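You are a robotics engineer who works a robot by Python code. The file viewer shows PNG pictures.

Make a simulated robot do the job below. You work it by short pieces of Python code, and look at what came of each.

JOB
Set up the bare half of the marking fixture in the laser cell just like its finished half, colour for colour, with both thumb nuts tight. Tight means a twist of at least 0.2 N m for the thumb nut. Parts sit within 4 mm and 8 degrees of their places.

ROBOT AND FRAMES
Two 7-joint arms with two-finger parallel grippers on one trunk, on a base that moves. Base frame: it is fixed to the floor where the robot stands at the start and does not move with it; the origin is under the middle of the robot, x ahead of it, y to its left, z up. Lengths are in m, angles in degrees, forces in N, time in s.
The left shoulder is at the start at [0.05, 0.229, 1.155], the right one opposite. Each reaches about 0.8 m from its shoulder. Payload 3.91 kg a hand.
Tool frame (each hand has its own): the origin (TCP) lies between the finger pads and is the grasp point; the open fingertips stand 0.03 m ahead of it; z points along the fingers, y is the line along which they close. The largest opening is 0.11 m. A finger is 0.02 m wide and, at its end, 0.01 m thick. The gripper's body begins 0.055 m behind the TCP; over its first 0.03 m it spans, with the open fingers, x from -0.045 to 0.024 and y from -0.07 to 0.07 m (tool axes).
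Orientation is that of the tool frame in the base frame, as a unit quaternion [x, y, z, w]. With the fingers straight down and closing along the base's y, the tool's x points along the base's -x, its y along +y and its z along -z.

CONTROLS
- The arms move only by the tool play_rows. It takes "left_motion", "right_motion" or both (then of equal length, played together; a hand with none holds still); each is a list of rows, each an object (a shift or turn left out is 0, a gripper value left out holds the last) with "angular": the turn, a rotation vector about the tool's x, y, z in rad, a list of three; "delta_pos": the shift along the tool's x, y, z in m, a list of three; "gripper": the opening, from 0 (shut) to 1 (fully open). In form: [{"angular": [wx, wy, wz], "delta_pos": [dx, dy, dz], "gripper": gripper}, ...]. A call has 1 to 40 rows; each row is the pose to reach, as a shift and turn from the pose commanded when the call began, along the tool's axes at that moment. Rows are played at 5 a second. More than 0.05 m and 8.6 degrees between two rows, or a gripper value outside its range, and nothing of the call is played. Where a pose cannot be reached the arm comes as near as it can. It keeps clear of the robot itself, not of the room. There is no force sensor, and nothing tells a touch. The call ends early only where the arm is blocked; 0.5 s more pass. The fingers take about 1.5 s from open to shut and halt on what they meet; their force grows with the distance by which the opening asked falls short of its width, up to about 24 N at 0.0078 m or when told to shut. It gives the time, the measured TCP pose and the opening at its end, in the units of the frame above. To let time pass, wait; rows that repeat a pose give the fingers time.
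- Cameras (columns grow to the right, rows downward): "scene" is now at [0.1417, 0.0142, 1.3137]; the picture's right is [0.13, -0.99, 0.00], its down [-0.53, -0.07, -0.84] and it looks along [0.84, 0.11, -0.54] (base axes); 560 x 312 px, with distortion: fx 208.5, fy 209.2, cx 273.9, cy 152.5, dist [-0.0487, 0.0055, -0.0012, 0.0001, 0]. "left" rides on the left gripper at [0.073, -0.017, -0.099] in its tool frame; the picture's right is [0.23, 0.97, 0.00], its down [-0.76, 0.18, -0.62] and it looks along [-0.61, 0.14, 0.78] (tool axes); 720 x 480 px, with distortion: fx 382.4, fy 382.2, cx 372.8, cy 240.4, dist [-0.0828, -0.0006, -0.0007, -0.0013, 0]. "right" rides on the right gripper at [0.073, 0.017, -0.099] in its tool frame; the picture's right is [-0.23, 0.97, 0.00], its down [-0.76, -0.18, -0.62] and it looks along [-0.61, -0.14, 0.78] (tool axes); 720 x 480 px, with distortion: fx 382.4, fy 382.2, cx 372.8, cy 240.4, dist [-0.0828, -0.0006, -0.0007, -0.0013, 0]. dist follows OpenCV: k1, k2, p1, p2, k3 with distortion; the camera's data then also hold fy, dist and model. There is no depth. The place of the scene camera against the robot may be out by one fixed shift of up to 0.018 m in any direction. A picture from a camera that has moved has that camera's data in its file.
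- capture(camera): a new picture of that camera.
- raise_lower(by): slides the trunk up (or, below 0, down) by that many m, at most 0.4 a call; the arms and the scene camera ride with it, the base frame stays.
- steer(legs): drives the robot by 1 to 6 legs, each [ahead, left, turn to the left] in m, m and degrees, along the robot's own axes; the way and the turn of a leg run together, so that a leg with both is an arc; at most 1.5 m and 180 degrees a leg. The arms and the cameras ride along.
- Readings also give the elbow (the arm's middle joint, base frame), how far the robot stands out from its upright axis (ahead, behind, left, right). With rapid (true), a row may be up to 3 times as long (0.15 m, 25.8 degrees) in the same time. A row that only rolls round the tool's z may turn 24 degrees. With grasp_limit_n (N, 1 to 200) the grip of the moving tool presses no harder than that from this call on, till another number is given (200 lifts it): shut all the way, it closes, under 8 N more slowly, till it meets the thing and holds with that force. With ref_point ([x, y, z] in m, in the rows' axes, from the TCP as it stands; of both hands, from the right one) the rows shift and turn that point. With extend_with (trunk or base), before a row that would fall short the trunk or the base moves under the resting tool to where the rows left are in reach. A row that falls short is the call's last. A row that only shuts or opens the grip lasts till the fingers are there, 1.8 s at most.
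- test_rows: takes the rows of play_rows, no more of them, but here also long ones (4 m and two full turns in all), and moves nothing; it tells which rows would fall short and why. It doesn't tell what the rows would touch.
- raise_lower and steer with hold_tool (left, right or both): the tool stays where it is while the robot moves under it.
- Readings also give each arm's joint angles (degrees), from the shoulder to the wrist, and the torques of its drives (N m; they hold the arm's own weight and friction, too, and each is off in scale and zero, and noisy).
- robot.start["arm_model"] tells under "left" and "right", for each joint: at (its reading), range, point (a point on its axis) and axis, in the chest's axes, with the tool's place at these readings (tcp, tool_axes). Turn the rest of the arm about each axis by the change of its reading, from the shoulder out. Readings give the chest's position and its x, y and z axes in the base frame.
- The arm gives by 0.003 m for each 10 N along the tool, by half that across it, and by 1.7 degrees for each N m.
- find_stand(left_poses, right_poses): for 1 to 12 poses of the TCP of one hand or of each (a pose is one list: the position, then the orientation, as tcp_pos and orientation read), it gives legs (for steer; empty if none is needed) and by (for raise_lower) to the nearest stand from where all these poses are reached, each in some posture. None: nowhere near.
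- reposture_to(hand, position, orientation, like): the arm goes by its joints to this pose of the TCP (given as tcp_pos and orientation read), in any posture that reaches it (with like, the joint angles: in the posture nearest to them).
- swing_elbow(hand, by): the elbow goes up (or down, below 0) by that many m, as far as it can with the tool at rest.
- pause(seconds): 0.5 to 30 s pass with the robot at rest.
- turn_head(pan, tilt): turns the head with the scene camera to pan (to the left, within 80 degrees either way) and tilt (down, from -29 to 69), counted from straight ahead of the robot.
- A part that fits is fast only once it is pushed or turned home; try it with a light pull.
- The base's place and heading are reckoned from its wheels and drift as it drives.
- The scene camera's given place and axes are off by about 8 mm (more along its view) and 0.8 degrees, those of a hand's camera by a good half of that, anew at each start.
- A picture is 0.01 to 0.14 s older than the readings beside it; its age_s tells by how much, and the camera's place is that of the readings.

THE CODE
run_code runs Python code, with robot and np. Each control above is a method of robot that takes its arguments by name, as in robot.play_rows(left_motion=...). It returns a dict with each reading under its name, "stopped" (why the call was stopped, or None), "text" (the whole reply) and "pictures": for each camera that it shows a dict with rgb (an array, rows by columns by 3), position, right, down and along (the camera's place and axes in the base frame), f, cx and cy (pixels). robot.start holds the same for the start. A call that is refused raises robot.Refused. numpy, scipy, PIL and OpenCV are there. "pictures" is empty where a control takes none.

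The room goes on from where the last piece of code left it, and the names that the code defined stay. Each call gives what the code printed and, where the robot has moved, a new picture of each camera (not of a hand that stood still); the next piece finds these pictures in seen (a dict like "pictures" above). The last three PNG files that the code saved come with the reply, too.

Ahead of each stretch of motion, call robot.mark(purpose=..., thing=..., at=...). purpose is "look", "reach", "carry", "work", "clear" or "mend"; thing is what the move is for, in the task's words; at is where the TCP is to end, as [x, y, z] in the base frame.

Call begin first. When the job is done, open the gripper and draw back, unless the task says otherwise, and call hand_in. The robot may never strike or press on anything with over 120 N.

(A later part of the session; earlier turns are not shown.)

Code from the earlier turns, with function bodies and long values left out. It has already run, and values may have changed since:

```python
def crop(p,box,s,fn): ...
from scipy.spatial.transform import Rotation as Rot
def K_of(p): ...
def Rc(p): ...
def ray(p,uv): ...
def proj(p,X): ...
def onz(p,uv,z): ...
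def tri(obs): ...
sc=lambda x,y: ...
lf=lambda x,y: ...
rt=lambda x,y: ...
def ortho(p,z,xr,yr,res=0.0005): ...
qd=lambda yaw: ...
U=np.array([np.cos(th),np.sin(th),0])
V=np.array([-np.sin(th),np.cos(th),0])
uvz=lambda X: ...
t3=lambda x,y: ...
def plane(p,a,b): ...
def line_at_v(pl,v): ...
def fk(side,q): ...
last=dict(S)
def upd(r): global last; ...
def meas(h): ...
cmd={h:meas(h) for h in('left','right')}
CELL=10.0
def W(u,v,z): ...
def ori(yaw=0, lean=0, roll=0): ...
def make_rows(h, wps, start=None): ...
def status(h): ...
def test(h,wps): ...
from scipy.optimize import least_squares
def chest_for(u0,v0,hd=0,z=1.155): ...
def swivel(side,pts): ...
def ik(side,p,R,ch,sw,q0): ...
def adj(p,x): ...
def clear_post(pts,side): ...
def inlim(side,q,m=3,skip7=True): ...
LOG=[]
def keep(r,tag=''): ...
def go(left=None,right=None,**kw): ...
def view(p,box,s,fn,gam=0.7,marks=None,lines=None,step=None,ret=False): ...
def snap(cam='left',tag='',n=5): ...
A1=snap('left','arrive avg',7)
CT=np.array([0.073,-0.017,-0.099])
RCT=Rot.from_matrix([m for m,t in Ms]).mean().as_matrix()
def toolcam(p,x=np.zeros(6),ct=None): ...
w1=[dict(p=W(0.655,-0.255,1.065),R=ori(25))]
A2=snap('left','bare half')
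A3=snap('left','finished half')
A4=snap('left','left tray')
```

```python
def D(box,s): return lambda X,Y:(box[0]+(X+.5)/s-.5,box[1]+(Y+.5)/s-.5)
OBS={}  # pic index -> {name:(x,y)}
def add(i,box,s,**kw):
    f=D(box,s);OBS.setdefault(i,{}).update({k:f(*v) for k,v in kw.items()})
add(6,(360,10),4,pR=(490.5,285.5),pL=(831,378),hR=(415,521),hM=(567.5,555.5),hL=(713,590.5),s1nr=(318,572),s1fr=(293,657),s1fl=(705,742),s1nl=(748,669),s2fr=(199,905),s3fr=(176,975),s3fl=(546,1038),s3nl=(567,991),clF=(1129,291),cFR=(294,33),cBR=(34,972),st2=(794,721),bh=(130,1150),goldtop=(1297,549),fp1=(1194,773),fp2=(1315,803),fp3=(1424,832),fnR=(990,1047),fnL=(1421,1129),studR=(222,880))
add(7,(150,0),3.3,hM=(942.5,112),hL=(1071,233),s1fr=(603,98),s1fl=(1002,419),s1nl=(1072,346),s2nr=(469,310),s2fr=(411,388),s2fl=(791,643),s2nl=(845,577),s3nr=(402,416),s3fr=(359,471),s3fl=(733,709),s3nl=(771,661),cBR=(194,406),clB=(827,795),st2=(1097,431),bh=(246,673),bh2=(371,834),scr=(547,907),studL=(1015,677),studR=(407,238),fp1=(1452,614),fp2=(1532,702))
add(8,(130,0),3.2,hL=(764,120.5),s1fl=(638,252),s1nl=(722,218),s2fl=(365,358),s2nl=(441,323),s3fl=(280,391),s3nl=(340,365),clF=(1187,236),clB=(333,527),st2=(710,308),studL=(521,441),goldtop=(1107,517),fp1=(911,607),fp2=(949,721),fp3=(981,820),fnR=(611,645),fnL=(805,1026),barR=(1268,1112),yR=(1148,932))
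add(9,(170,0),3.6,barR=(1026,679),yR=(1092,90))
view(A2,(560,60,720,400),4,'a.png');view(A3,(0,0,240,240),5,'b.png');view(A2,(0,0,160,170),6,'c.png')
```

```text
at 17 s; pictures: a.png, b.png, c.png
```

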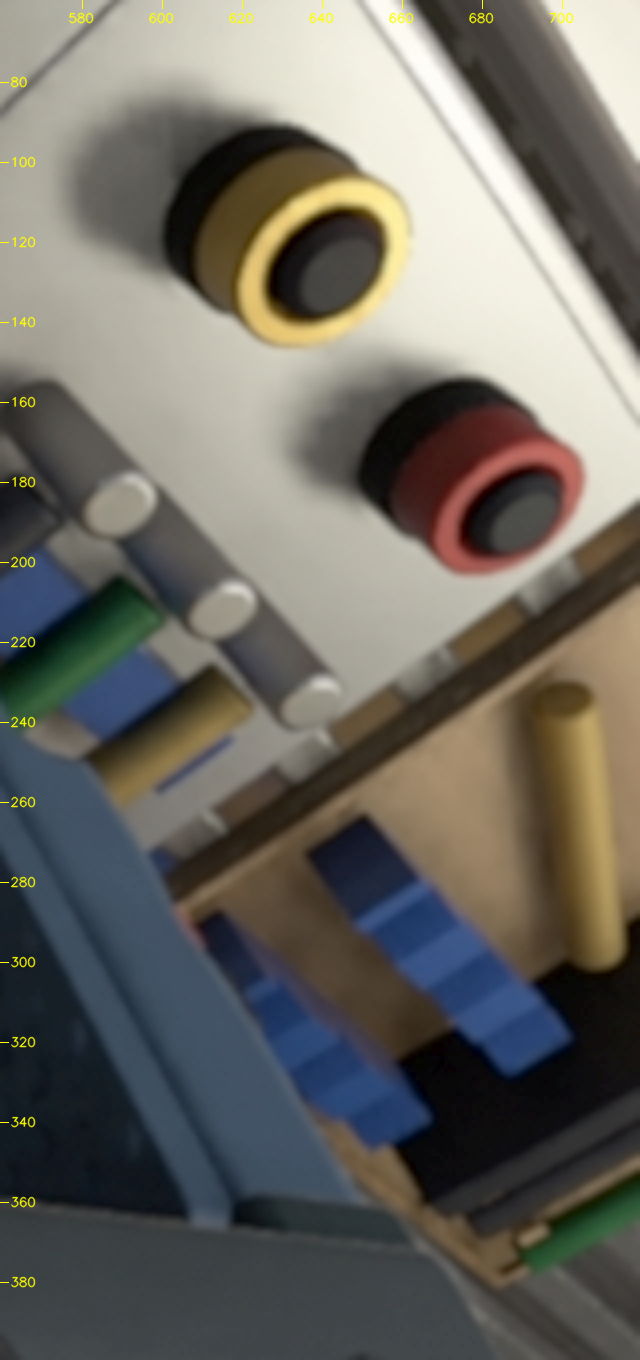

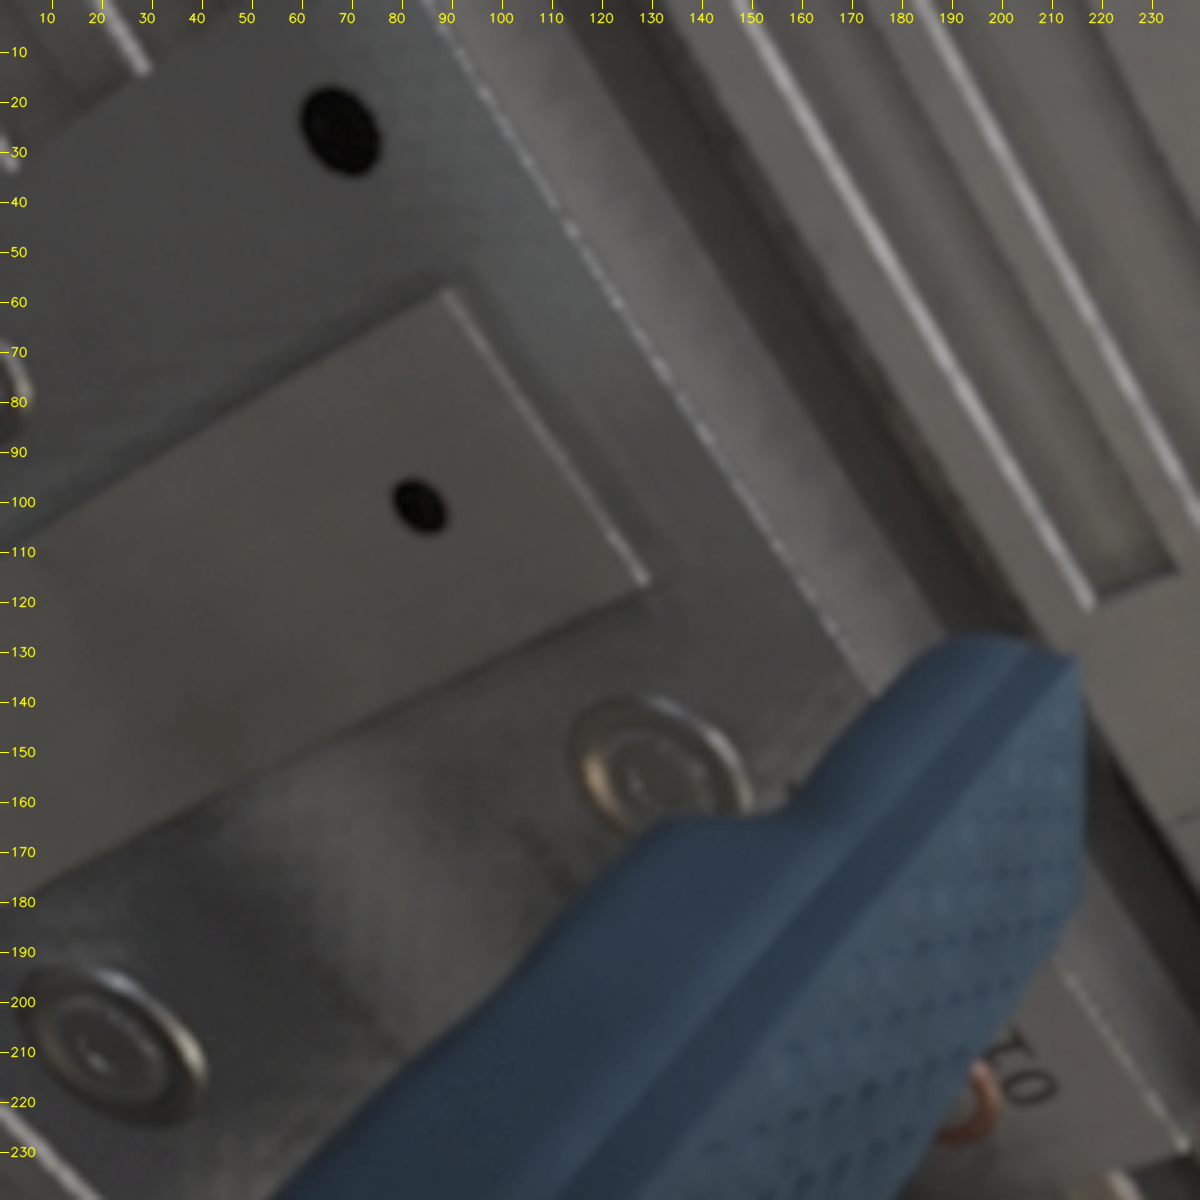

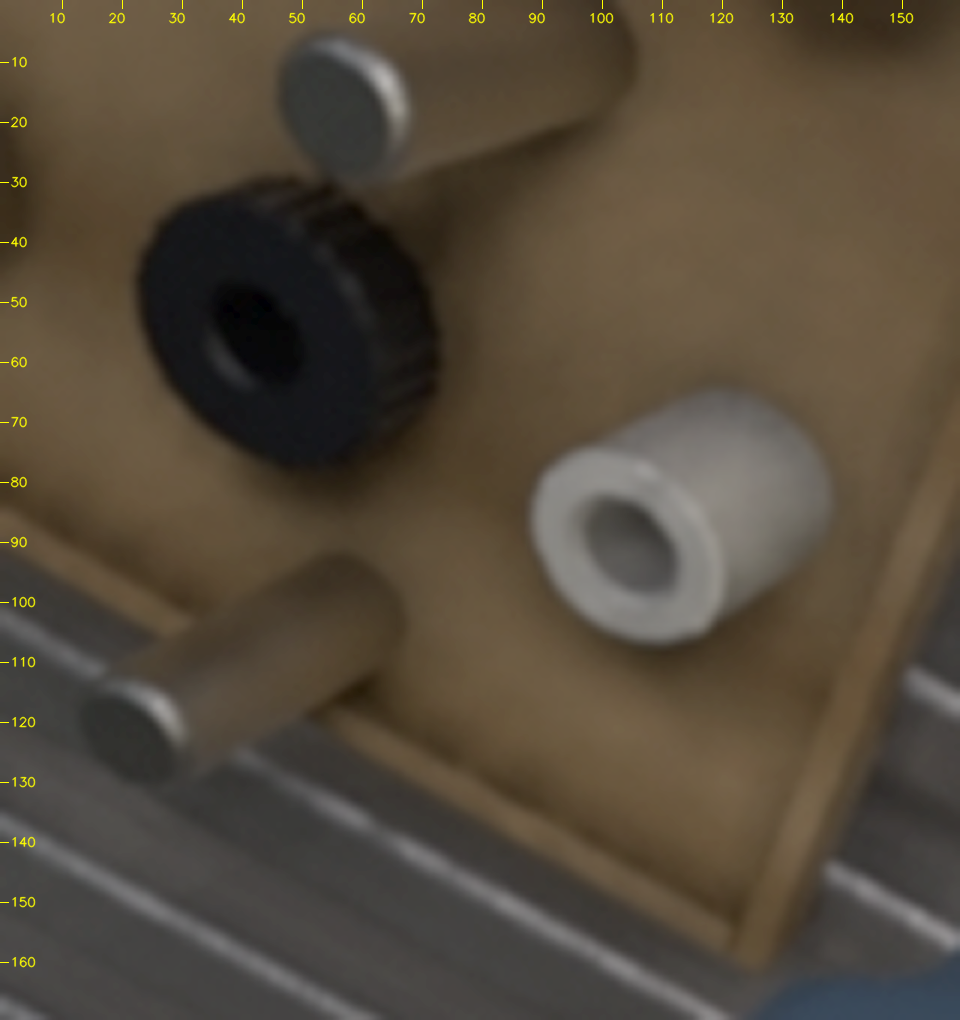

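```python
add(7,(560,60),4,goldtop=(337,270),redtop=(522,518),fp3=(310,702),yR=(564,699),vb1fl=(511,1079),vb1nl=(574,1038),vb2fl=(373,1152),vb2nl=(434,1117),vb1fr=(354,920),vb1nr=(417,877),vb1frb=(305,853),vb1nrb=(366,815))
add(9,(170,0),3.6,vb1fl=(612,556),vb1nl=(709,576),vb2fl=(403,515),vb2nl=(499,533),vb1fr=(717,2),vb1nr=(830,27))
add(8,(0,0),5,bh=(340,131),bh2=(419,506))
add(8,(130,0),3.2,vb1frb=(954,963),vb1nrb=(1003,952))
add(7,(0,0),6,p2top=(338,113),nutB=(254,337),spA=(630,545),p1top=(128,737),trBL=(748,970))
add(6,(100,35),5,p2top=(851,1019),nutB=(789,1091),spA=(1015,1133),p1top=(805,1313),trBL=(1092,1275))
FING=[((0.01,-1),0.1102,(217,131)),((-0.01,-1),0.1102,(216.2,178.6)),((0.01,1),0.1102,(517.6,196.6)),((-0.01,1),0.1102,(496.8,234))]
PLATE=['pR','pL','hR','hM','hL','s1nr','s1fr','s1fl','s1nl','s2nr','s2fr','s2fl','s2nl','s3nr','s3fr','s3fl','s3nl','clF','clB','cFR','cBR','st2']
CAL=np.zeros(6);PT={};PERT={}
def campose(p,cal,pert):
    pc,R=p['cmd'];R2=Rot.from_rotvec(pert[3:])*R
    q=dict(p);q['position']=pc+pert[:3]+R2.apply(CT+cal[:3])
    q['right'],q['down'],q['along']=(R2.as_matrix()@RCT@Rot.from_rotvec(cal[3:]).as_matrix()).T
    return q
def cam(i): return campose(LOG[i],CAL,PERT.get(i,np.zeros(6)))
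def BA(fw=0.4,sp=0.0007,sr=0.0025,verbose=True):
    global CAL,ZP
    ids=sorted(OBS);cnt={}
    for i in ids:
        for k in OBS[i]: cnt[k]=cnt.get(k,0)+1
    names=[k for k in cnt if cnt[k]>1 or k in PLATE];ix={k:j for j,k in enumerate(names)}
    X0=[]
    for k in names:
        o=[(cam(i),OBS[i][k]) for i in ids if k in OBS[i]]
        X0.append(PT[k] if k in PT else (tri(o)[0] if len(o)>1 else onz(o[0][0],o[0][1],0.933)))
    x0=np.r_[CAL,0.933,0,0,np.concatenate([PERT.get(i,np.zeros(6)) for i in ids]),np.ravel(X0)];n=len(ids)
    sel={i:[k for k in OBS[i] if k in ix] for i in ids};pl=[ix[k] for k in PLATE if k in ix]
    c0=W(0.64,-0.25,0)
    def f(x,det=False):
        cal=x[:6];pe=x[9:9+6*n].reshape(n,6);X=x[9+6*n:].reshape(-1,3);res=[];E={}
        for j,i in enumerate(ids):
            if sel[i]:
                e=proj(campose(LOG[i],cal,pe[j]),X[[ix[k] for k in sel[i]]])-np.array([OBS[i][k] for k in sel[i]]);E[i]=e;res.append(e.ravel()/0.5)
            res.append(pe[j,:3]/sp);res.append(pe[j,3:]/sr)
        ef=proj(toolcam(A1,cal),np.array([[a[0]*0.96,a[1]*w/2,0.0297] for a,w,_ in FING]))-np.array([u for _,_,u in FING]);res.append(ef.ravel()*fw*2)
        res.append(cal[:3]/0.005);res.append(cal[3:]/0.008)
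        res.append((X[pl,2]-x[6]-x[7]*((X[pl]-c0)@U)-x[8]*((X[pl]-c0)@V))/0.0002);res.append(x[7:9]/0.002)
        if det: return E,ef
        return np.concatenate(res)
    r=least_squares(f,x0,x_scale=0.001,loss='soft_l1',f_scale=2);x=r.x
    CAL=x[:6];ZP=x[6:9]
    for j,i in enumerate(ids): PERT[i]=x[9+6*j:15+6*j]
    for k in names: PT[k]=x[9+6*n:].reshape(-1,3)[ix[k]]
    E,ef=f(x,True);C=np.linalg.inv(r.jac.T@r.jac);sd=np.sqrt(np.diag(C))
    print('CAL mm',CAL[:3]*1e3,'deg',np.degrees(CAL[3:]),'sd',sd[:3]*1e3,np.degrees(sd[3:6]),'plate',ZP,sd[6]);print('finger res',np.round(ef.ravel(),1))
    for i in ids:
        if i in E: print(i,'rms',round(np.sqrt((E[i]**2).mean()),2),'pert',np.round(1e3*uvz(PERT[i][:3]),1),np.round(np.degrees(uvz(PERT[i][3:])),2),{k:np.round(e,1).tolist() for k,e in zip(sel[i],E[i]) if np.abs(e).max()>1.1})
    if verbose:
        for k in names: print(k,np.round(1e3*uvz(PT[k]),1),end='; ')
BA()
```

```text
CAL mm [-3.0121  2.172   6.6054] deg [ 0.0869  0.0234 -0.1995] sd [0.6204 0.5914 0.6228] [0.2166 0.198  0.1638] plate [ 0.9344 -0.0005  0.0004] 0.002224534909109368
finger res [-0.4 -0.3  0.7  0.7 -0.3 -0.9 -0.7  0.9]
6 rms 0.28 pert [0.5 0.8 0.8] [ 0.04  0.   -0.1 ] {}
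7 rms 0.28 pert [ 0.1 -0.2 -2.2] [ 0.21 -0.09  0.2 ] {'goldtop': [-1.2, -1.0]}
8 rms 0.29 pert [-0.8 -0.9  0.6] [-0.4   0.01 -0.04] {}
9 rms 0.18 pert [ 0.2  0.2 -0. ] [ 0.04 -0.01 -0.02] {}
pR [ 564.8 -283.2  934.4]; pL [ 564.1 -219.5  934.4]; hR [ 606.9 -280.5  934.4]; hM [ 606.4 -250.5  934.4]; hL [ 606.2 -220.6  934.4]; s1nr [ 620.5 -294.3  934.4]; s1fr [ 638.4 -293.5  934.4]; s1fl [ 636.8 -206.1  934.4]; s1nl [ 619.4 -206.4  934.4]; s2fr [ 699.1 -293.5  934.3]; s3fr [ 719.2 -293.1  934.3]; s3fl [ 717.9 -204.6  934.4]; s3nl [ 703.4 -205.6  934.4]; clF [ 535.7 -176.   934.5]; cFR [ 536.8 -326.3  934.4]; cBR [ 726.3 -323.6  934.3]; st2 [ 627.5 -191.2  934.4]; bh [ 768.8 -290.5  941.2]; goldtop [ 563.3 -134.1  957.8]; fp1 [ 605.1 -131.1  965.3]; fp2 [ 605.2 -100.   963.7]; fp3 [604.5 -71.1 964.6]; fnR [ 657.  -155.5  990.2]; fnL [655.1 -46.9 992.3]; studR [ 659.6 -305.3  981.4]; p2top [ 708.  -405.7  959.9]; nutB [ 744.4 -418.8  939.5]; spA [ 738.  -378.5  946.2]; p1top [ 775.3 -409.5  961.9]; trBL [ 792.9 -360.5  925.1]; s2nr [ 680.5 -292.5  934.3]; s2fl [ 697.5 -205.1  934.3]; s2nl [ 679.3 -206.5  934.3]; s3nr [ 704.6 -292.   934.3]; clB [ 723.3 -173.6  934.4]; bh2 [ 788.4 -250.3  944.2]; studL [ 657.1 -194.6  985. ]; yR [569.8  14.7 930.1]; vb1fl [626.8 100.1 947.7]; vb1nl [610.  100.4 946.6]; vb2fl [662.3 101.5 946. ]; vb2nl [646.1 101.1 946. ]; vb1fr [627.7  15.5 945.6]; vb1nr [612.1  14.8 945.3]; vb1frb [627.2  14.8 925.8]; vb1nrb [612.6  14.2 926.5]; barR [543.4 115.  930.9];
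at 17 s; pictures: none, as the robot has not moved
```

```python
def keep(r,tag=''):
    for k,p in r.get('pictures',{}).items():
        p=dict(p);p['cam']=k;p['tag']=tag;p['t']=last['t']
        if k in('left','right'): p['tcp']=meas(k);p['cmd']=cmd[k];p['w']=last[k+'_width'];p['q']=last[k+'_joint angles'];p['tq']=last[k+'_joint torques'];p['chest']=last['chest position']
        LOG.append(p)
mm=lambda X:np.round(1e3*uvz(np.array(X)),1)
c=cam(9);f=D((170,0),3.6)
ZT=0.9258
b=onz(c,f(887,597),ZT);print('stop bottom',mm(b))
for z in(0.955,0.96,0.965):
    print(z,[mm(onz(c,f(*a),z)) for a in[(410,593),(399,648),(889,746),(906,692)]])
print('bar',[mm(onz(c,f(*a),0.933)) for a in[(1026,679),(868,1072)]])
print('yellow',[mm(onz(c,f(*a),ZT+.006)) for a in[(1092,90),(800,550)]])
print('black',[mm(onz(c,f(*a),0.938)) for a in[(383,843),(797,912)]],'green',[mm(onz(c,f(*a),0.938)) for a in[(382,968),(770,1027)]])
print('tray',[mm(onz(c,f(*a),ZT+.002)) for a in[(317,1026),(922,1120),(1379,74)]])
view(A4,(265,125,435,220),9,'a.png',gam=0.5)
```

```text
stop bottom [574.  106.9 925.8]
0.955 [array([658.6, 110.8, 955. ]), array([659.4, 121.8, 955. ]), array([571.7, 121.5, 955. ]), array([572.2, 110. , 955. ])]
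0.96 [array([657.9, 108. , 960. ]), array([658.7, 118.7, 960. ]), array([573.1, 118.4, 960. ]), array([573.6, 107.2, 960. ])]
0.965 [array([657.2, 105.2, 965. ]), array([658. , 115.7, 965. ]), array([574.5, 115.4, 965. ]), array([575. , 104.5, 965. ])]
bar [array([544.4, 113.9, 933. ]), array([542.2, 225.9, 933. ])]
yellow [array([570.2,  14.5, 931.8]), array([593.5,  98.8, 931.8])]
black [array([661.1, 178.9, 938. ]), array([573.4, 176.9, 938. ])] green [array([658.7, 214.3, 938. ]), array([570.4, 211.8, 938. ])]
tray [array([674.1, 247.3, 927.8]), array([521.5, 245.1, 927.8]), array([526.6,   0.7, 927.8])]
at 17 s; pictures: a.png
```

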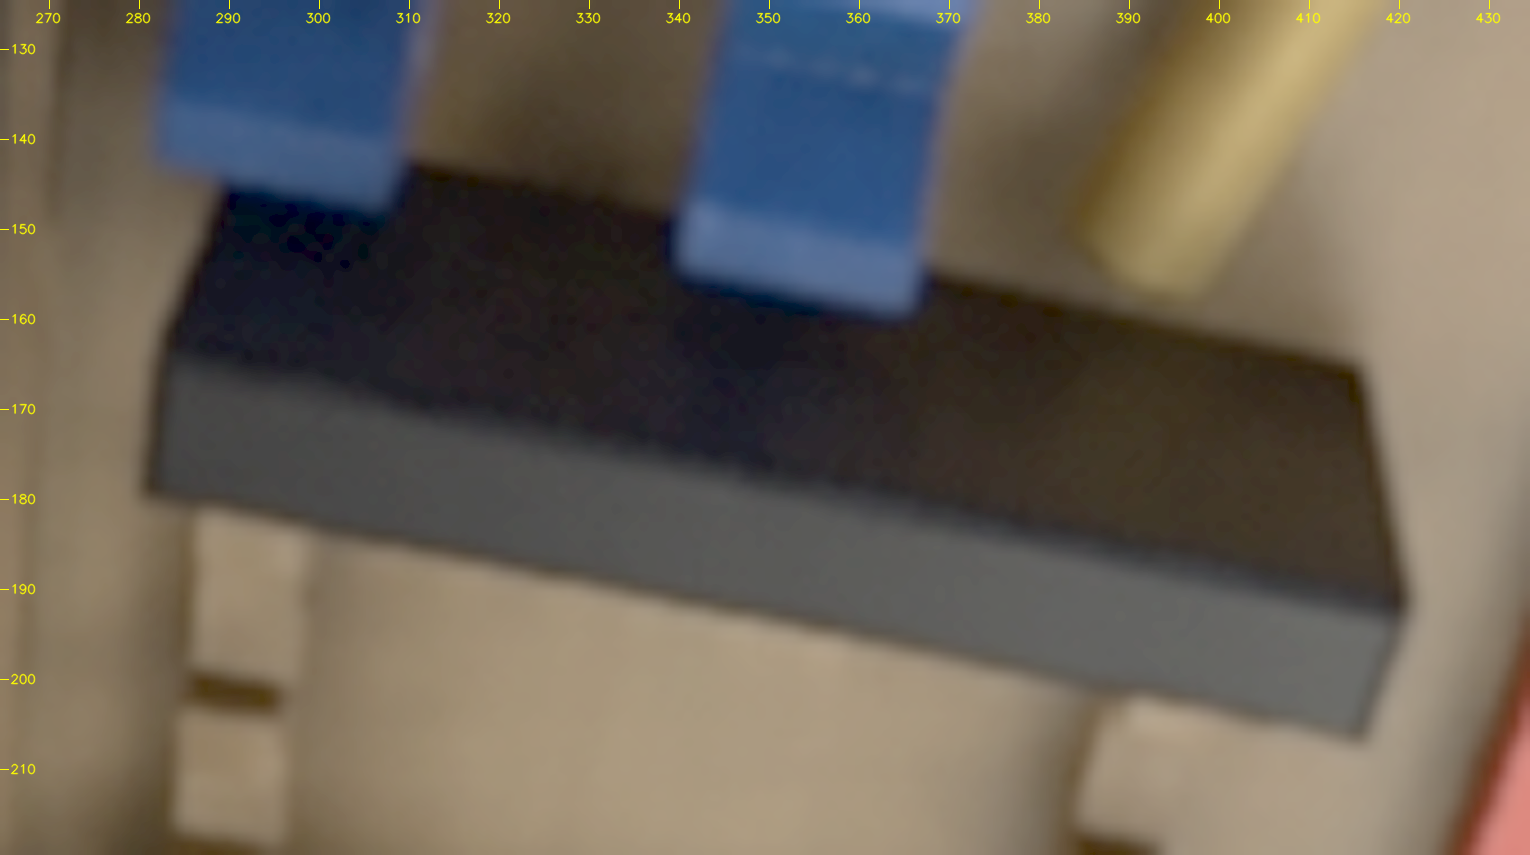

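```python
def M(u,v,z): return W(u/1e3,v/1e3,z/1e3)
robot.mark(purpose='reach',thing='black end stop',at=M(615.7,113.5,978).tolist())
go(left=[dict(p=M(615.7,113.5,1010),R=ori(90.5),v=0.03),dict(p=M(615.7,113.5,978),v=0.012)])
p=snap('left','at stop')
def box(c,sz,yaw=0):
    R=Rot.from_euler('z',CELL+yaw,degrees=True);a,b,h=np.array(sz)/1e3
    P=lambda i,j,k:np.array(c)+R.apply([i*a/2,j*b/2,k*h])
    sq=[(-1,-1),(1,-1),(1,1),(-1,1),(-1,-1)]
    return [np.linspace(P(*sq[i],k),P(*sq[i+1],k),8) for k in(0,1) for i in range(4)]+[np.linspace(P(*s,0),P(*s,1),4) for s in sq[:4]]
def circ(c,r,n=40):
    t=np.linspace(0,2*np.pi,n);return np.array(c)+np.c_[np.cos(t),np.sin(t),0*t]*r/1e3
def PL(c,Ls,col=(0,255,0)): return [(proj(c,l),col) for l in Ls]
view(p,(180,60,560,330),4,'a.png',gam=0.55,lines=PL(cam(len(LOG)-1),box(M(615.7,112.7,925.8),(85,12,35),0.5)))
```

```text
left t 19.0 uvz [0.6146 0.1131 0.9782] yaw/lean/roll [90.3 -0.1 -0.1] w 0.1102 meas-cmd mm [-1.1 -0.4  0.2] 
   elbow [0.3163 0.0938 1.1458] q [95.7, 107.9, -90.9, 87.9, 88.1, -94.4, 90.2] tq [1.96, -2.17, 6.09, -0.25, 0.08, 0.13, 0.14] chest z 1.1546
pic 10 at stop
at 19 s; pictures: scene, left, a.png
```

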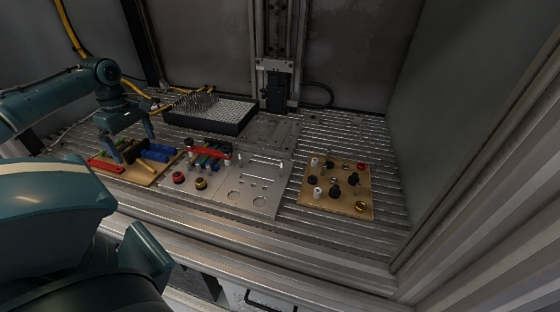

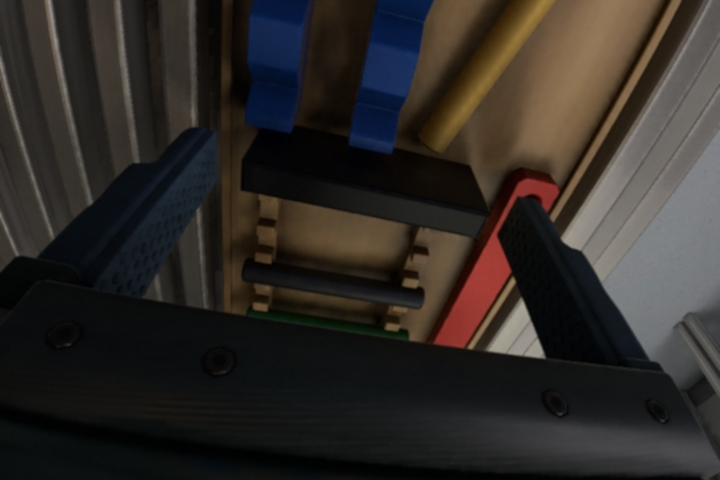

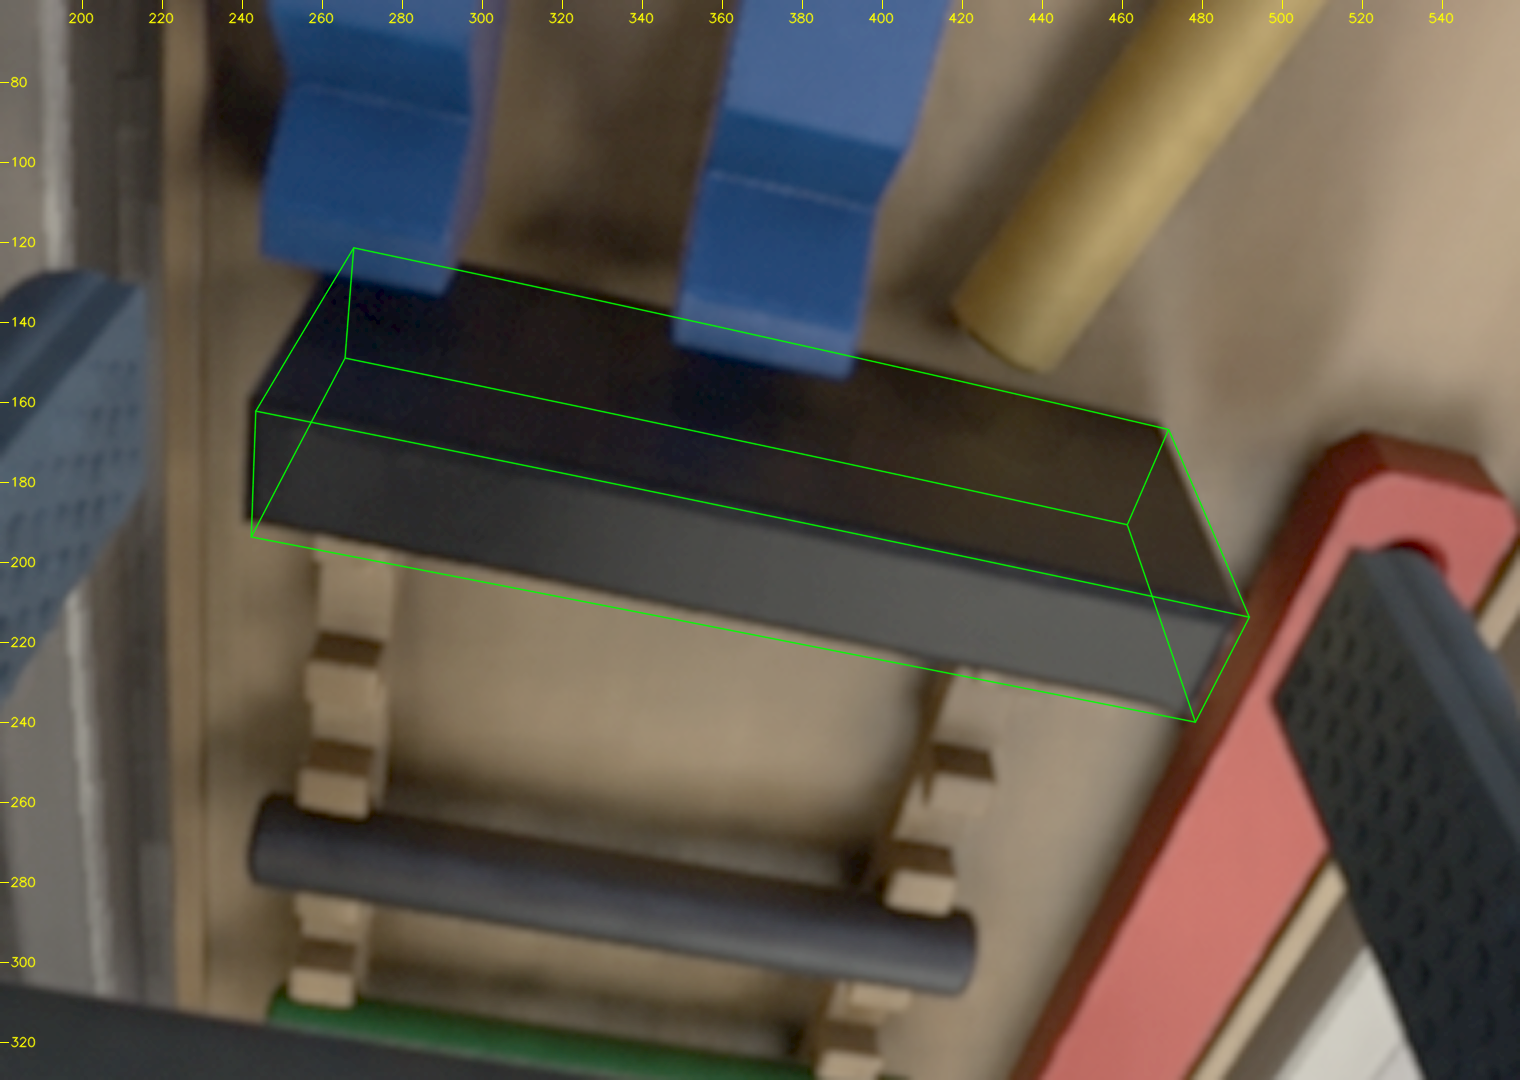

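```python
add(10,(180,60),4,vb1fl=(672,343),vb1nl=(850,381),vb2fl=(259,254),vb2nl=(444,296),stopTfl=(241,519),stopTfr=(1182,712),stopTnr=(1233,620),stopTnl=(250,400),stopBnr=(1163,425))
add(9,(265,125),9,stopTfl=(141,495),stopTfr=(1365,742),stopTnr=(1410,607),stopTnl=(163,347),stopBnr=(1359,367))
go(left=[dict(g=0.0)],grasp_limit_n=18)
p=snap('left','stop gripped')
view(p,(180,60,560,330),4,'a.png',gam=0.55,lines=PL(cam(len(LOG)-1),box(M(615.7,112.3,925.8),(85,11,35),0.5)))
```

```text
left t 20.3 uvz [0.6147 0.113  0.9781] yaw/lean/roll [90.4 -0.   0. ] w 0.0853 meas-cmd mm [-1.  -0.5  0.1] 
   elbow [0.3175 0.0958 1.1455] q [95.6, 107.9, -90.8, 87.9, 88.1, -94.3, 90.4] tq [2.14, -1.77, 6.4, 0.05, 0.02, 0.09, 0.18] chest z 1.1546
pic 11 stop gripped
at 20 s; pictures: scene, left, a.png
```

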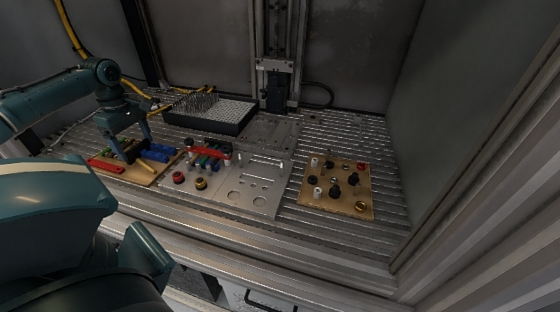

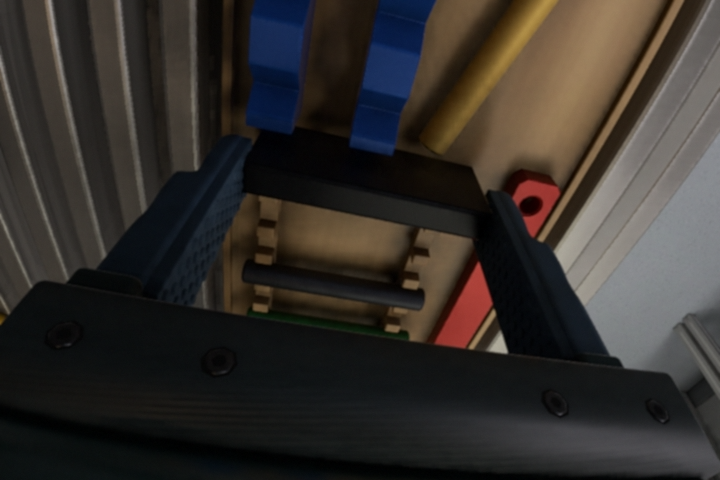

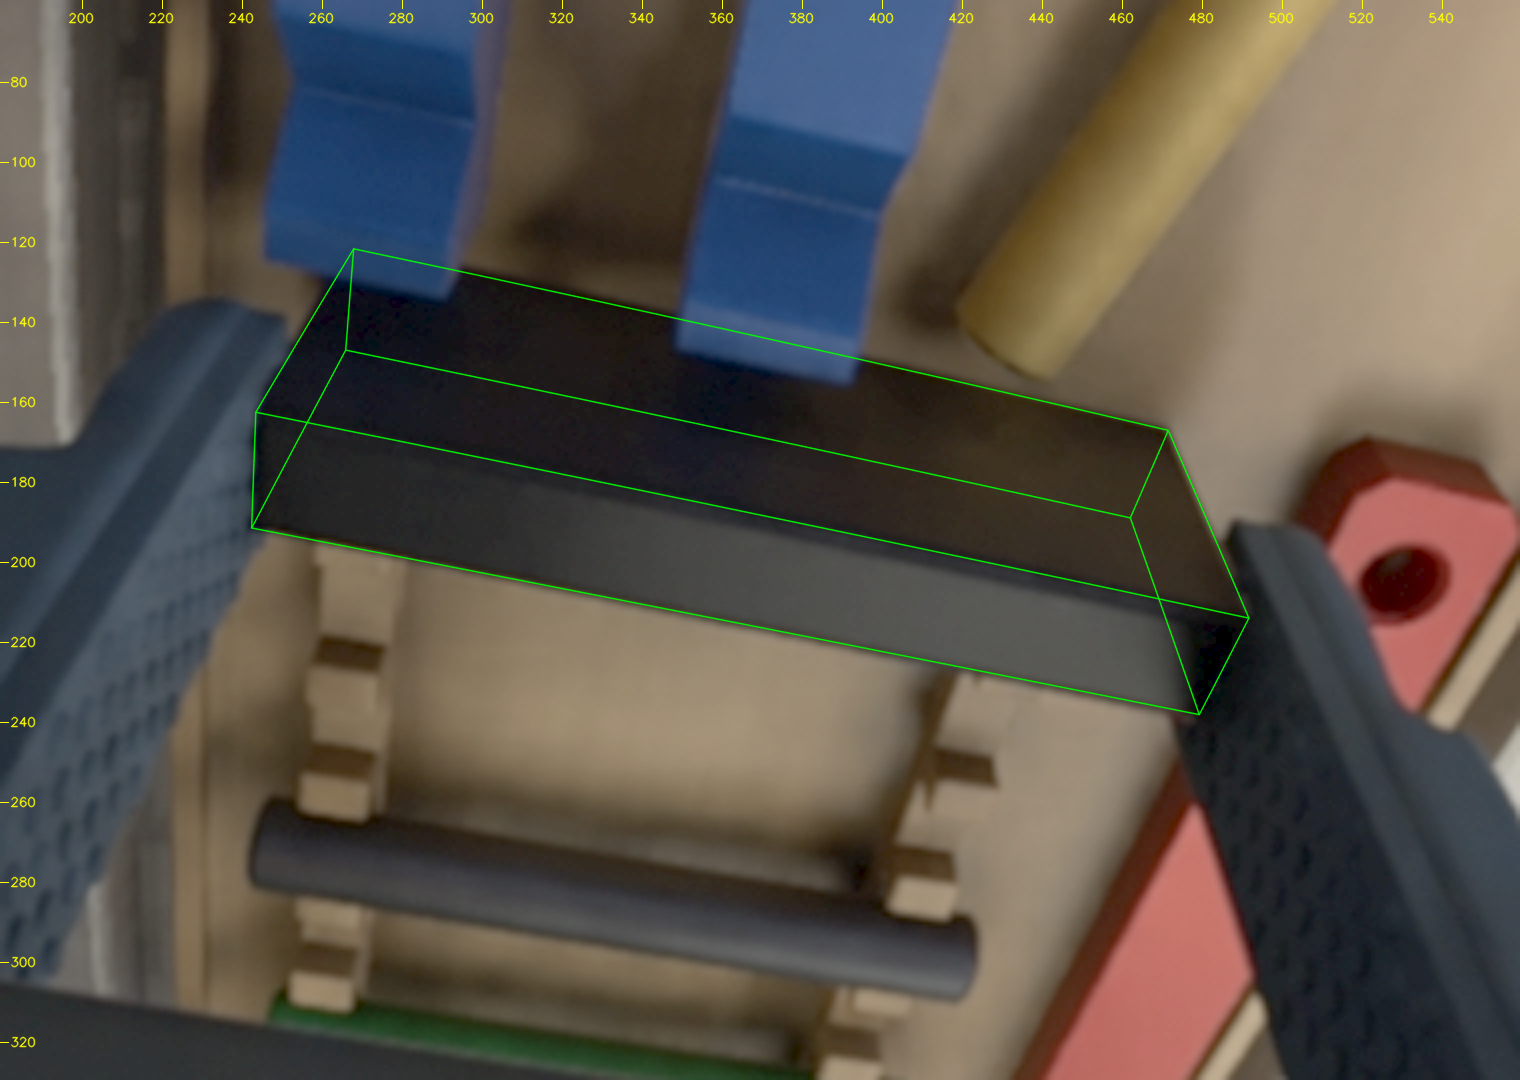

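```python
f=D((180,60),4);FING+=[((0.01,1),0.0853,f(1231,520)),((0.01,-1),0.0853,f(286,316))]
def path(p1,R1,zc,up=0.03,down=0.03,vmax=0.042,g=None,gat=0.0,rad=0.035,h='left'):
    # lift, travel at height zc, descend; rounded corners, eased speed; turn while travelling
    p0,R0=cmd[h];p1=np.array(p1);a=np.array([p0[0],p0[1],max(zc,p0[2])]);b=np.array([p1[0],p1[1],max(zc,p1[2])])
    L=np.linalg.norm(b-a);e=(b-a)/max(L,1e-9);Z=np.array([0,0,1.])
    r0=max(0,min(rad,a[2]-p0[2]-up,L/2));r1=max(0,min(rad,b[2]-p1[2]-down,L/2))
    t=np.linspace(0,1,30)[:,None];bez=lambda A,B,C:(1-t)**2*A+2*t*(1-t)*B+t**2*C
    P=np.vstack([np.linspace(p0,a-Z*r0,30),bez(a-Z*r0,a,a+e*r0),np.linspace(a+e*r0,b-e*r1,100),bez(b-e*r1,b,b-Z*r1),np.linspace(b-Z*r1,p1,30)])
    s=np.r_[0,np.cumsum(np.linalg.norm(np.diff(P,axis=0),axis=1))]
    fr=np.clip((s-s[29])/max(s[189]-s[29],1e-9),0,1)
    rv=(R0.inv()*R1).as_rotvec();ang=np.degrees(np.linalg.norm(rv))
    vel=np.minimum(vmax,np.minimum(np.sqrt(0.008**2+0.018*s),np.sqrt(0.005**2+0.014*(s[-1]-s))))
    dt=np.maximum(np.diff(s)/vel[1:],np.diff(fr)*ang/8.0);T=np.r_[0,np.cumsum(dt+1e-9)];n=int(np.ceil(T[-1]))
    out=[]
    for k in range(1,n+1):
        tk=T[-1]*k/n;fk_=np.interp(tk,T,fr)
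        w=dict(p=np.array([np.interp(tk,T,P[:,i]) for i in range(3)]),R=R0*Rot.from_rotvec(rv*fk_),n=1)
        if g is not None and fk_>=gat and (gat==0 or fk_>0): w['g']=g
        out.append(w)
    return out
FY=0.75
wp=path(M(712.3,-248.8,993),ori(FY),1.068,up=0.055,down=0.05)
test('left',wp)
robot.mark(purpose='carry',thing='black end stop',at=M(712.3,-248.8,982).tolist())
go(left=wp)
p=snap('left','stop over slot');i=len(LOG)-1
def rect(names): return [np.linspace(PT[names[k]],PT[names[(k+1)%4]],8) for k in range(4)]
SL=lambda n:rect([f's{n}nr',f's{n}fr',f's{n}fl',f's{n}nl'])
view(p,(180,0,560,260),4,'a.png',gam=0.55,lines=PL(cam(i),SL(2)+SL(3),(255,0,0)))
view(p,(180,0,560,260),4,'b.png',gam=0.55)
```

```text
18 every row is in reach
left t 24.3 uvz [ 0.7132 -0.2503  0.9937] yaw/lean/roll [ 0.7 -0.1  0. ] w 0.0853 meas-cmd mm [ 0.9 -1.5  0.7] 
   elbow [ 0.5261 -0.0161  1.1576] q [90.4, 63.2, -85.1, 97.7, 91.0, -95.2, 55.3] tq [11.71, 0.13, 6.72, -0.1, 0.01, 0.17, 0.13] chest z 1.1532
pic 12 stop over slot
at 24 s; pictures: scene, left, a.png, b.png
```

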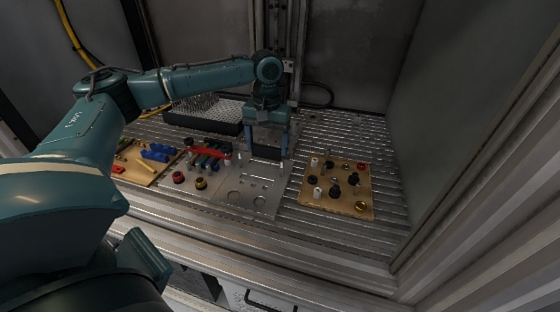

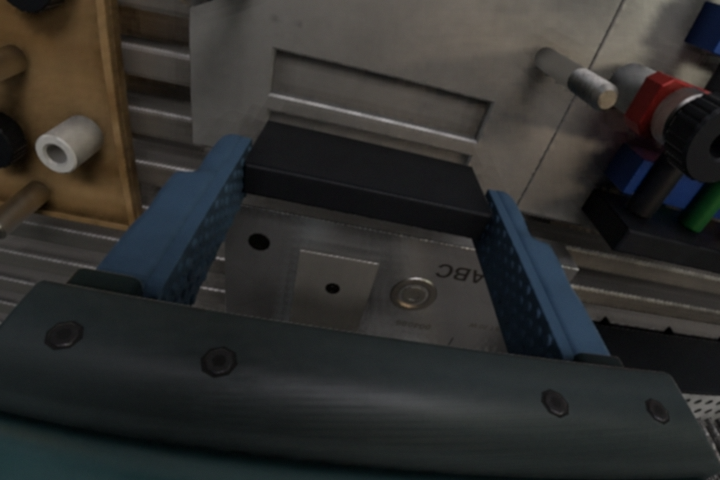

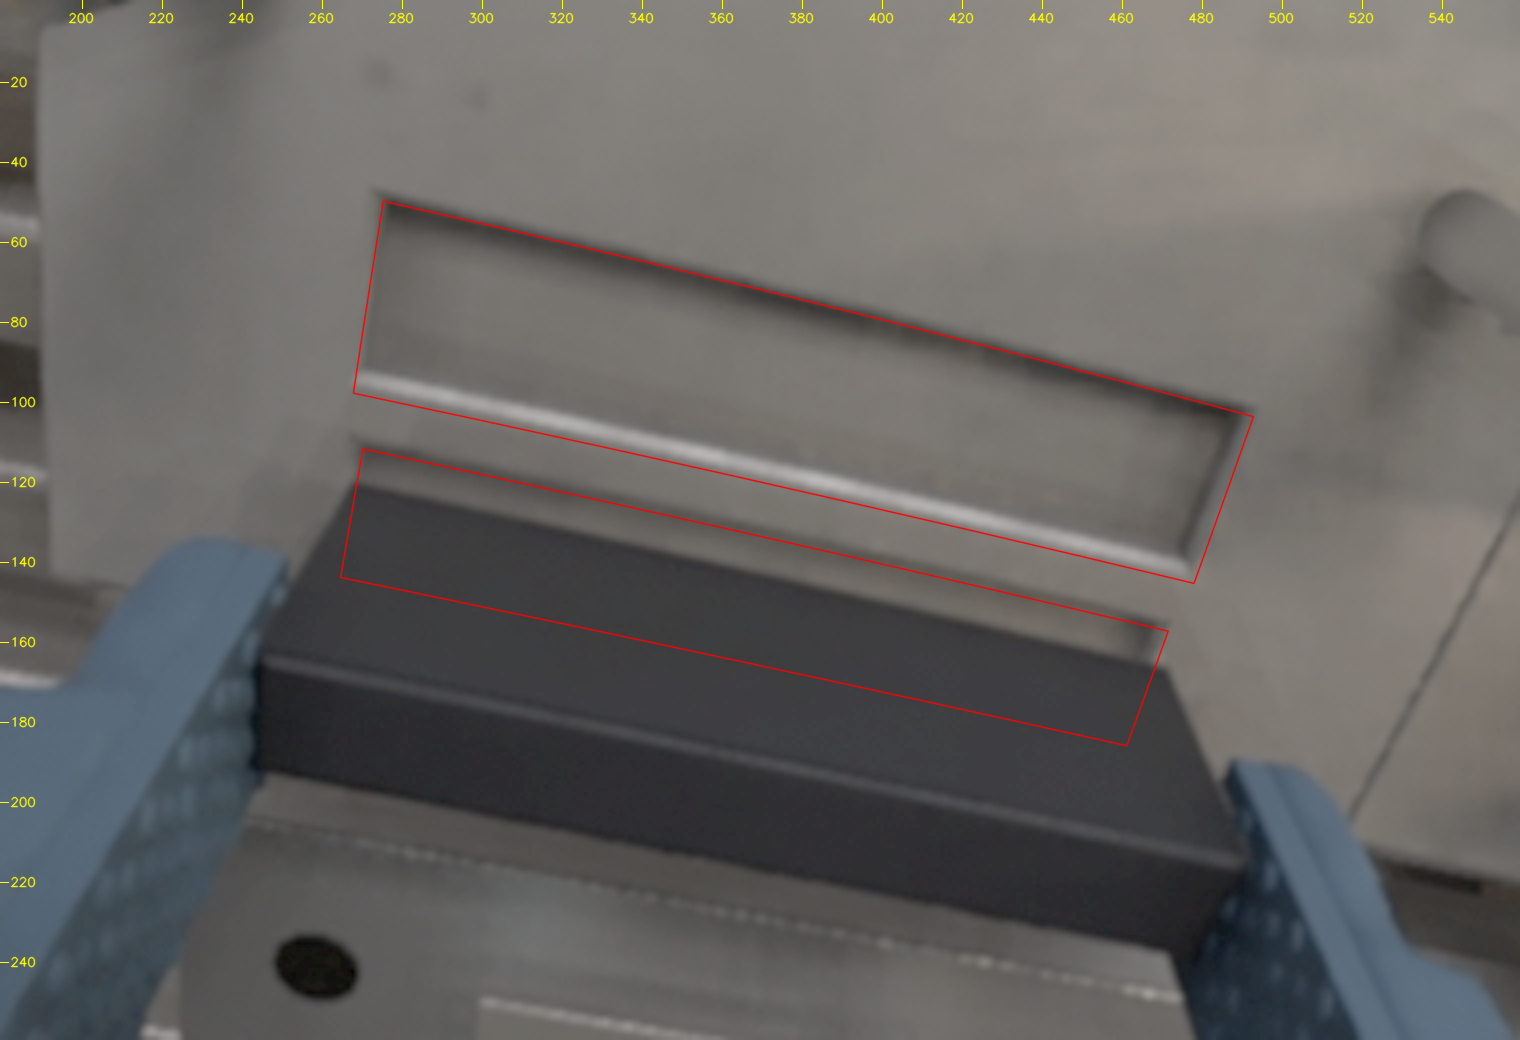

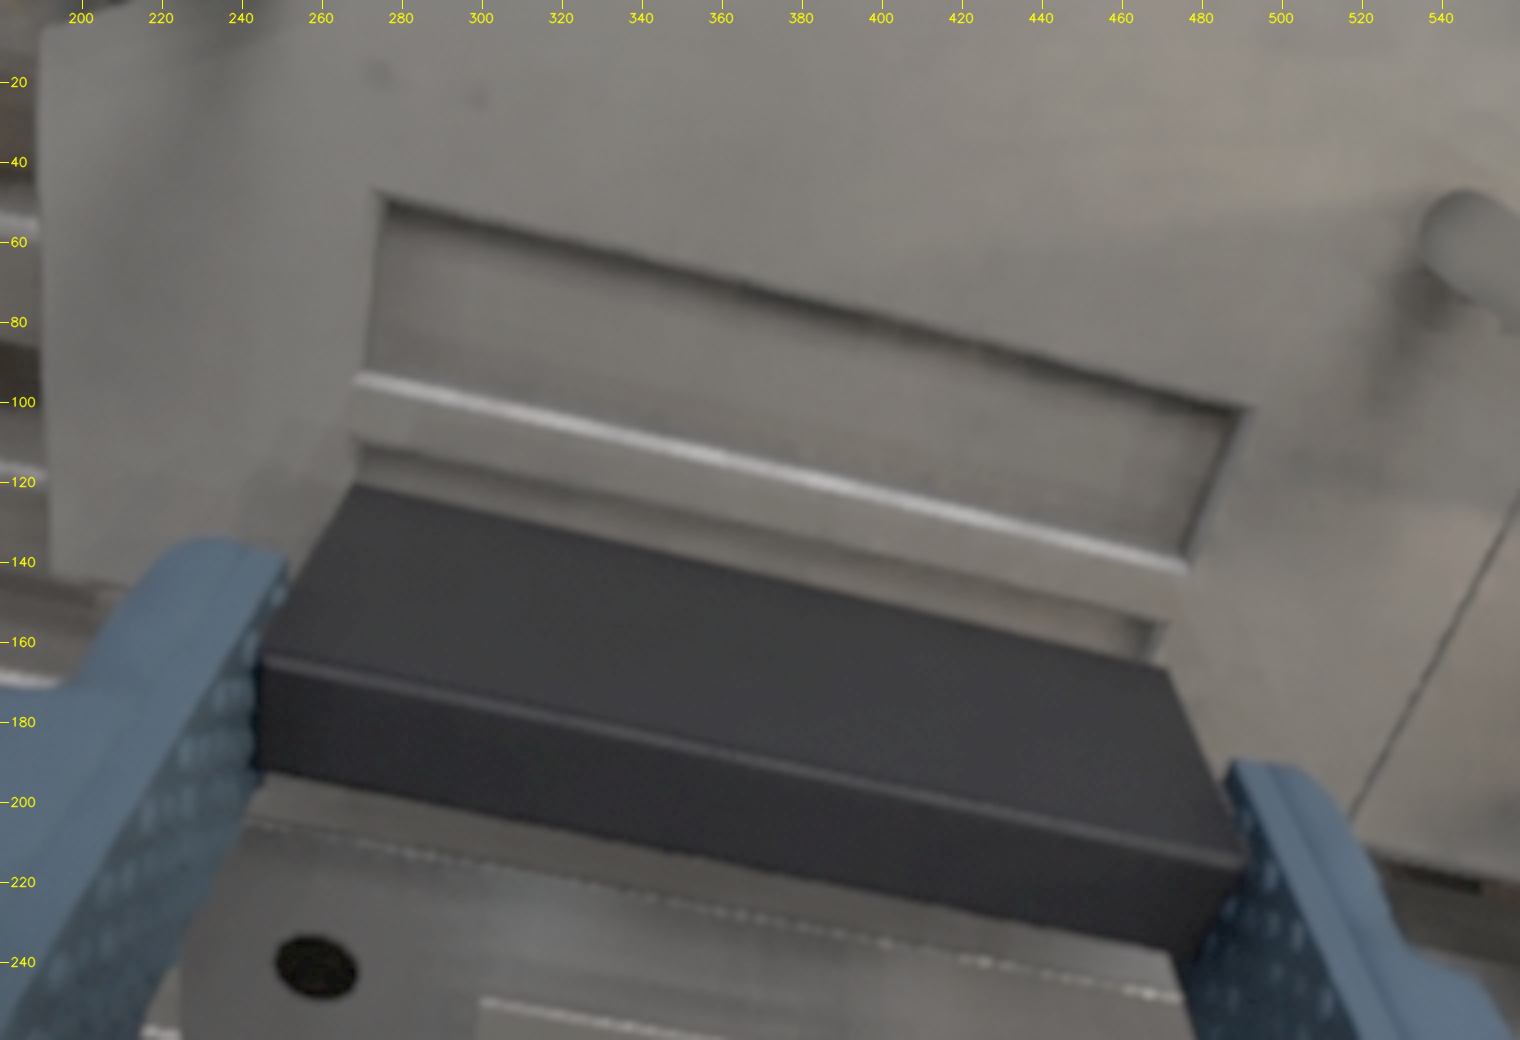

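```python
add(12,(180,0),4,s2nr=(373,187),s2fr=(352,385),s2fl=(1189,575),s2nl=(1257,407),s3nr=(352,437),s3nl=(1174,621),bh=(316,967),cBR=(50,580))
OBS[12].update(bh2=(332,288.3),scr=(413,293),spA=(55,153),studL=(608,98.5))
BA(verbose=False)
c=cam(12);f=D((180,0),4)
zb=ZT+(993-978)/1e3
for dz in(-1,0,1):
    a,b=onz(c,f(354,483),zb+dz/1e3),onz(c,f(1168,669),zb+dz/1e3);print(dz,mm(a),mm(b),np.linalg.norm(a-b))
for k in['s3nr','s3nl','s3fr','s3fl','s2nr','s2nl','s2fr','s2fl','stopTfl','stopTfr','stopTnr','stopTnl','stopBnr','studL','studR']: print(k,mm(PT[k]))
print([mm(onz(c,f(*a),zb+0.035)) for a in[(262,655),(1246,858),(1195,955),(262,770)]])
```

```text
CAL mm [-3.1208  2.4274  6.8706] deg [ 0.1283 -0.0218 -0.1697] sd [0.5074 0.4362 0.537 ] [0.1845 0.1463 0.1321] plate [ 0.9344 -0.0005  0.0003] 0.0013685864160304041
finger res [-1.1 -0.1  0.1  1.  -0.3 -0.8 -0.7  1.2 -0.3 -0.7  1.5 -0.2]
6 rms 0.33 pert [0.4 0.8 0.7] [ 0.03  0.02 -0.07] {}
7 rms 0.37 pert [-0.  -0.4 -2.4] [ 0.21 -0.05  0.21] {'goldtop': [-1.1, -0.9]}
8 rms 0.28 pert [-0.9 -0.9  0.3] [-0.4   0.06 -0.03] {}
9 rms 0.26 pert [ 0.3  0.2 -0.2] [ 0.01  0.02 -0.07] {}
10 rms 0.16 pert [-0.1  0.1  0.2] [ 0.02 -0.03  0.06] {}
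12 rms 0.39 pert [0.3 0.2 0.2] [-0.03 -0.06 -0.07] {'cBR': [0.0, -1.2]}
-1 [ 706.3 -291.2  939.8] [ 705.8 -205.8  939.8] 0.0854457915086936
0 [ 705.8 -291.   940.8] [ 705.3 -206.2  940.8] 0.08485828500671463
1 [ 705.4 -290.8  941.8] [ 704.9 -206.6  941.8] 0.08427077850473567
s3nr [ 703.9 -292.7  934.4]
s3nl [ 702.7 -205.6  934.4]
s3fr [ 718.5 -293.3  934.4]
s3fl [ 717.3 -205.   934.4]
s2nr [ 679.8 -293.   934.4]
s2nl [ 678.8 -206.4  934.4]
s2fr [ 698.6 -293.5  934.3]
s2fl [ 697.2 -205.6  934.4]
stopTfl [658.7 117.7 960.8]
stopTfr [572.7 120.  957.3]
stopTnr [573.6 107.8 959.4]
stopTnl [658.1 105.6 962.2]
stopBnr [575.7 104.1 930.6]
studL [ 657.8 -193.7  982. ]
studR [ 659.2 -305.4  981.4]
[array([ 706.5, -290.5,  975.8]), array([ 705.5, -206.3,  975.8]), array([ 716.6, -206.3,  975.8]), array([ 717.4, -290. ,  975.8])]
at 24 s; pictures: none, as the robot has not moved
```

```python
go(left=[dict(p=M(711.5,-249.4,989),n=2),dict(p=M(711.5,-249.4,981),v=0.003),dict(n=1)])
p=snap('left','stop seated');i=len(LOG)-1
view(p,(180,0,560,320),4,'a.png',gam=0.55,lines=PL(cam(i),SL(2),(255,0,0)))
```

```text
left t 25.6 uvz [ 0.7119 -0.2507  0.984 ] yaw/lean/roll [ 0.7 -0.  -0.1] w 0.0853 meas-cmd mm [ 0.4 -1.3  3. ] 
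   elbow [ 0.5252 -0.0193  1.1521] q [89.2, 63.4, -85.4, 98.1, 90.3, -93.8, 55.4] tq [9.68, -0.36, 5.14, -0.55, 0.11, 0.16, 0.08] chest z 1.1533
pic 13 stop seated
at 26 s; pictures: scene, left, a.png
```

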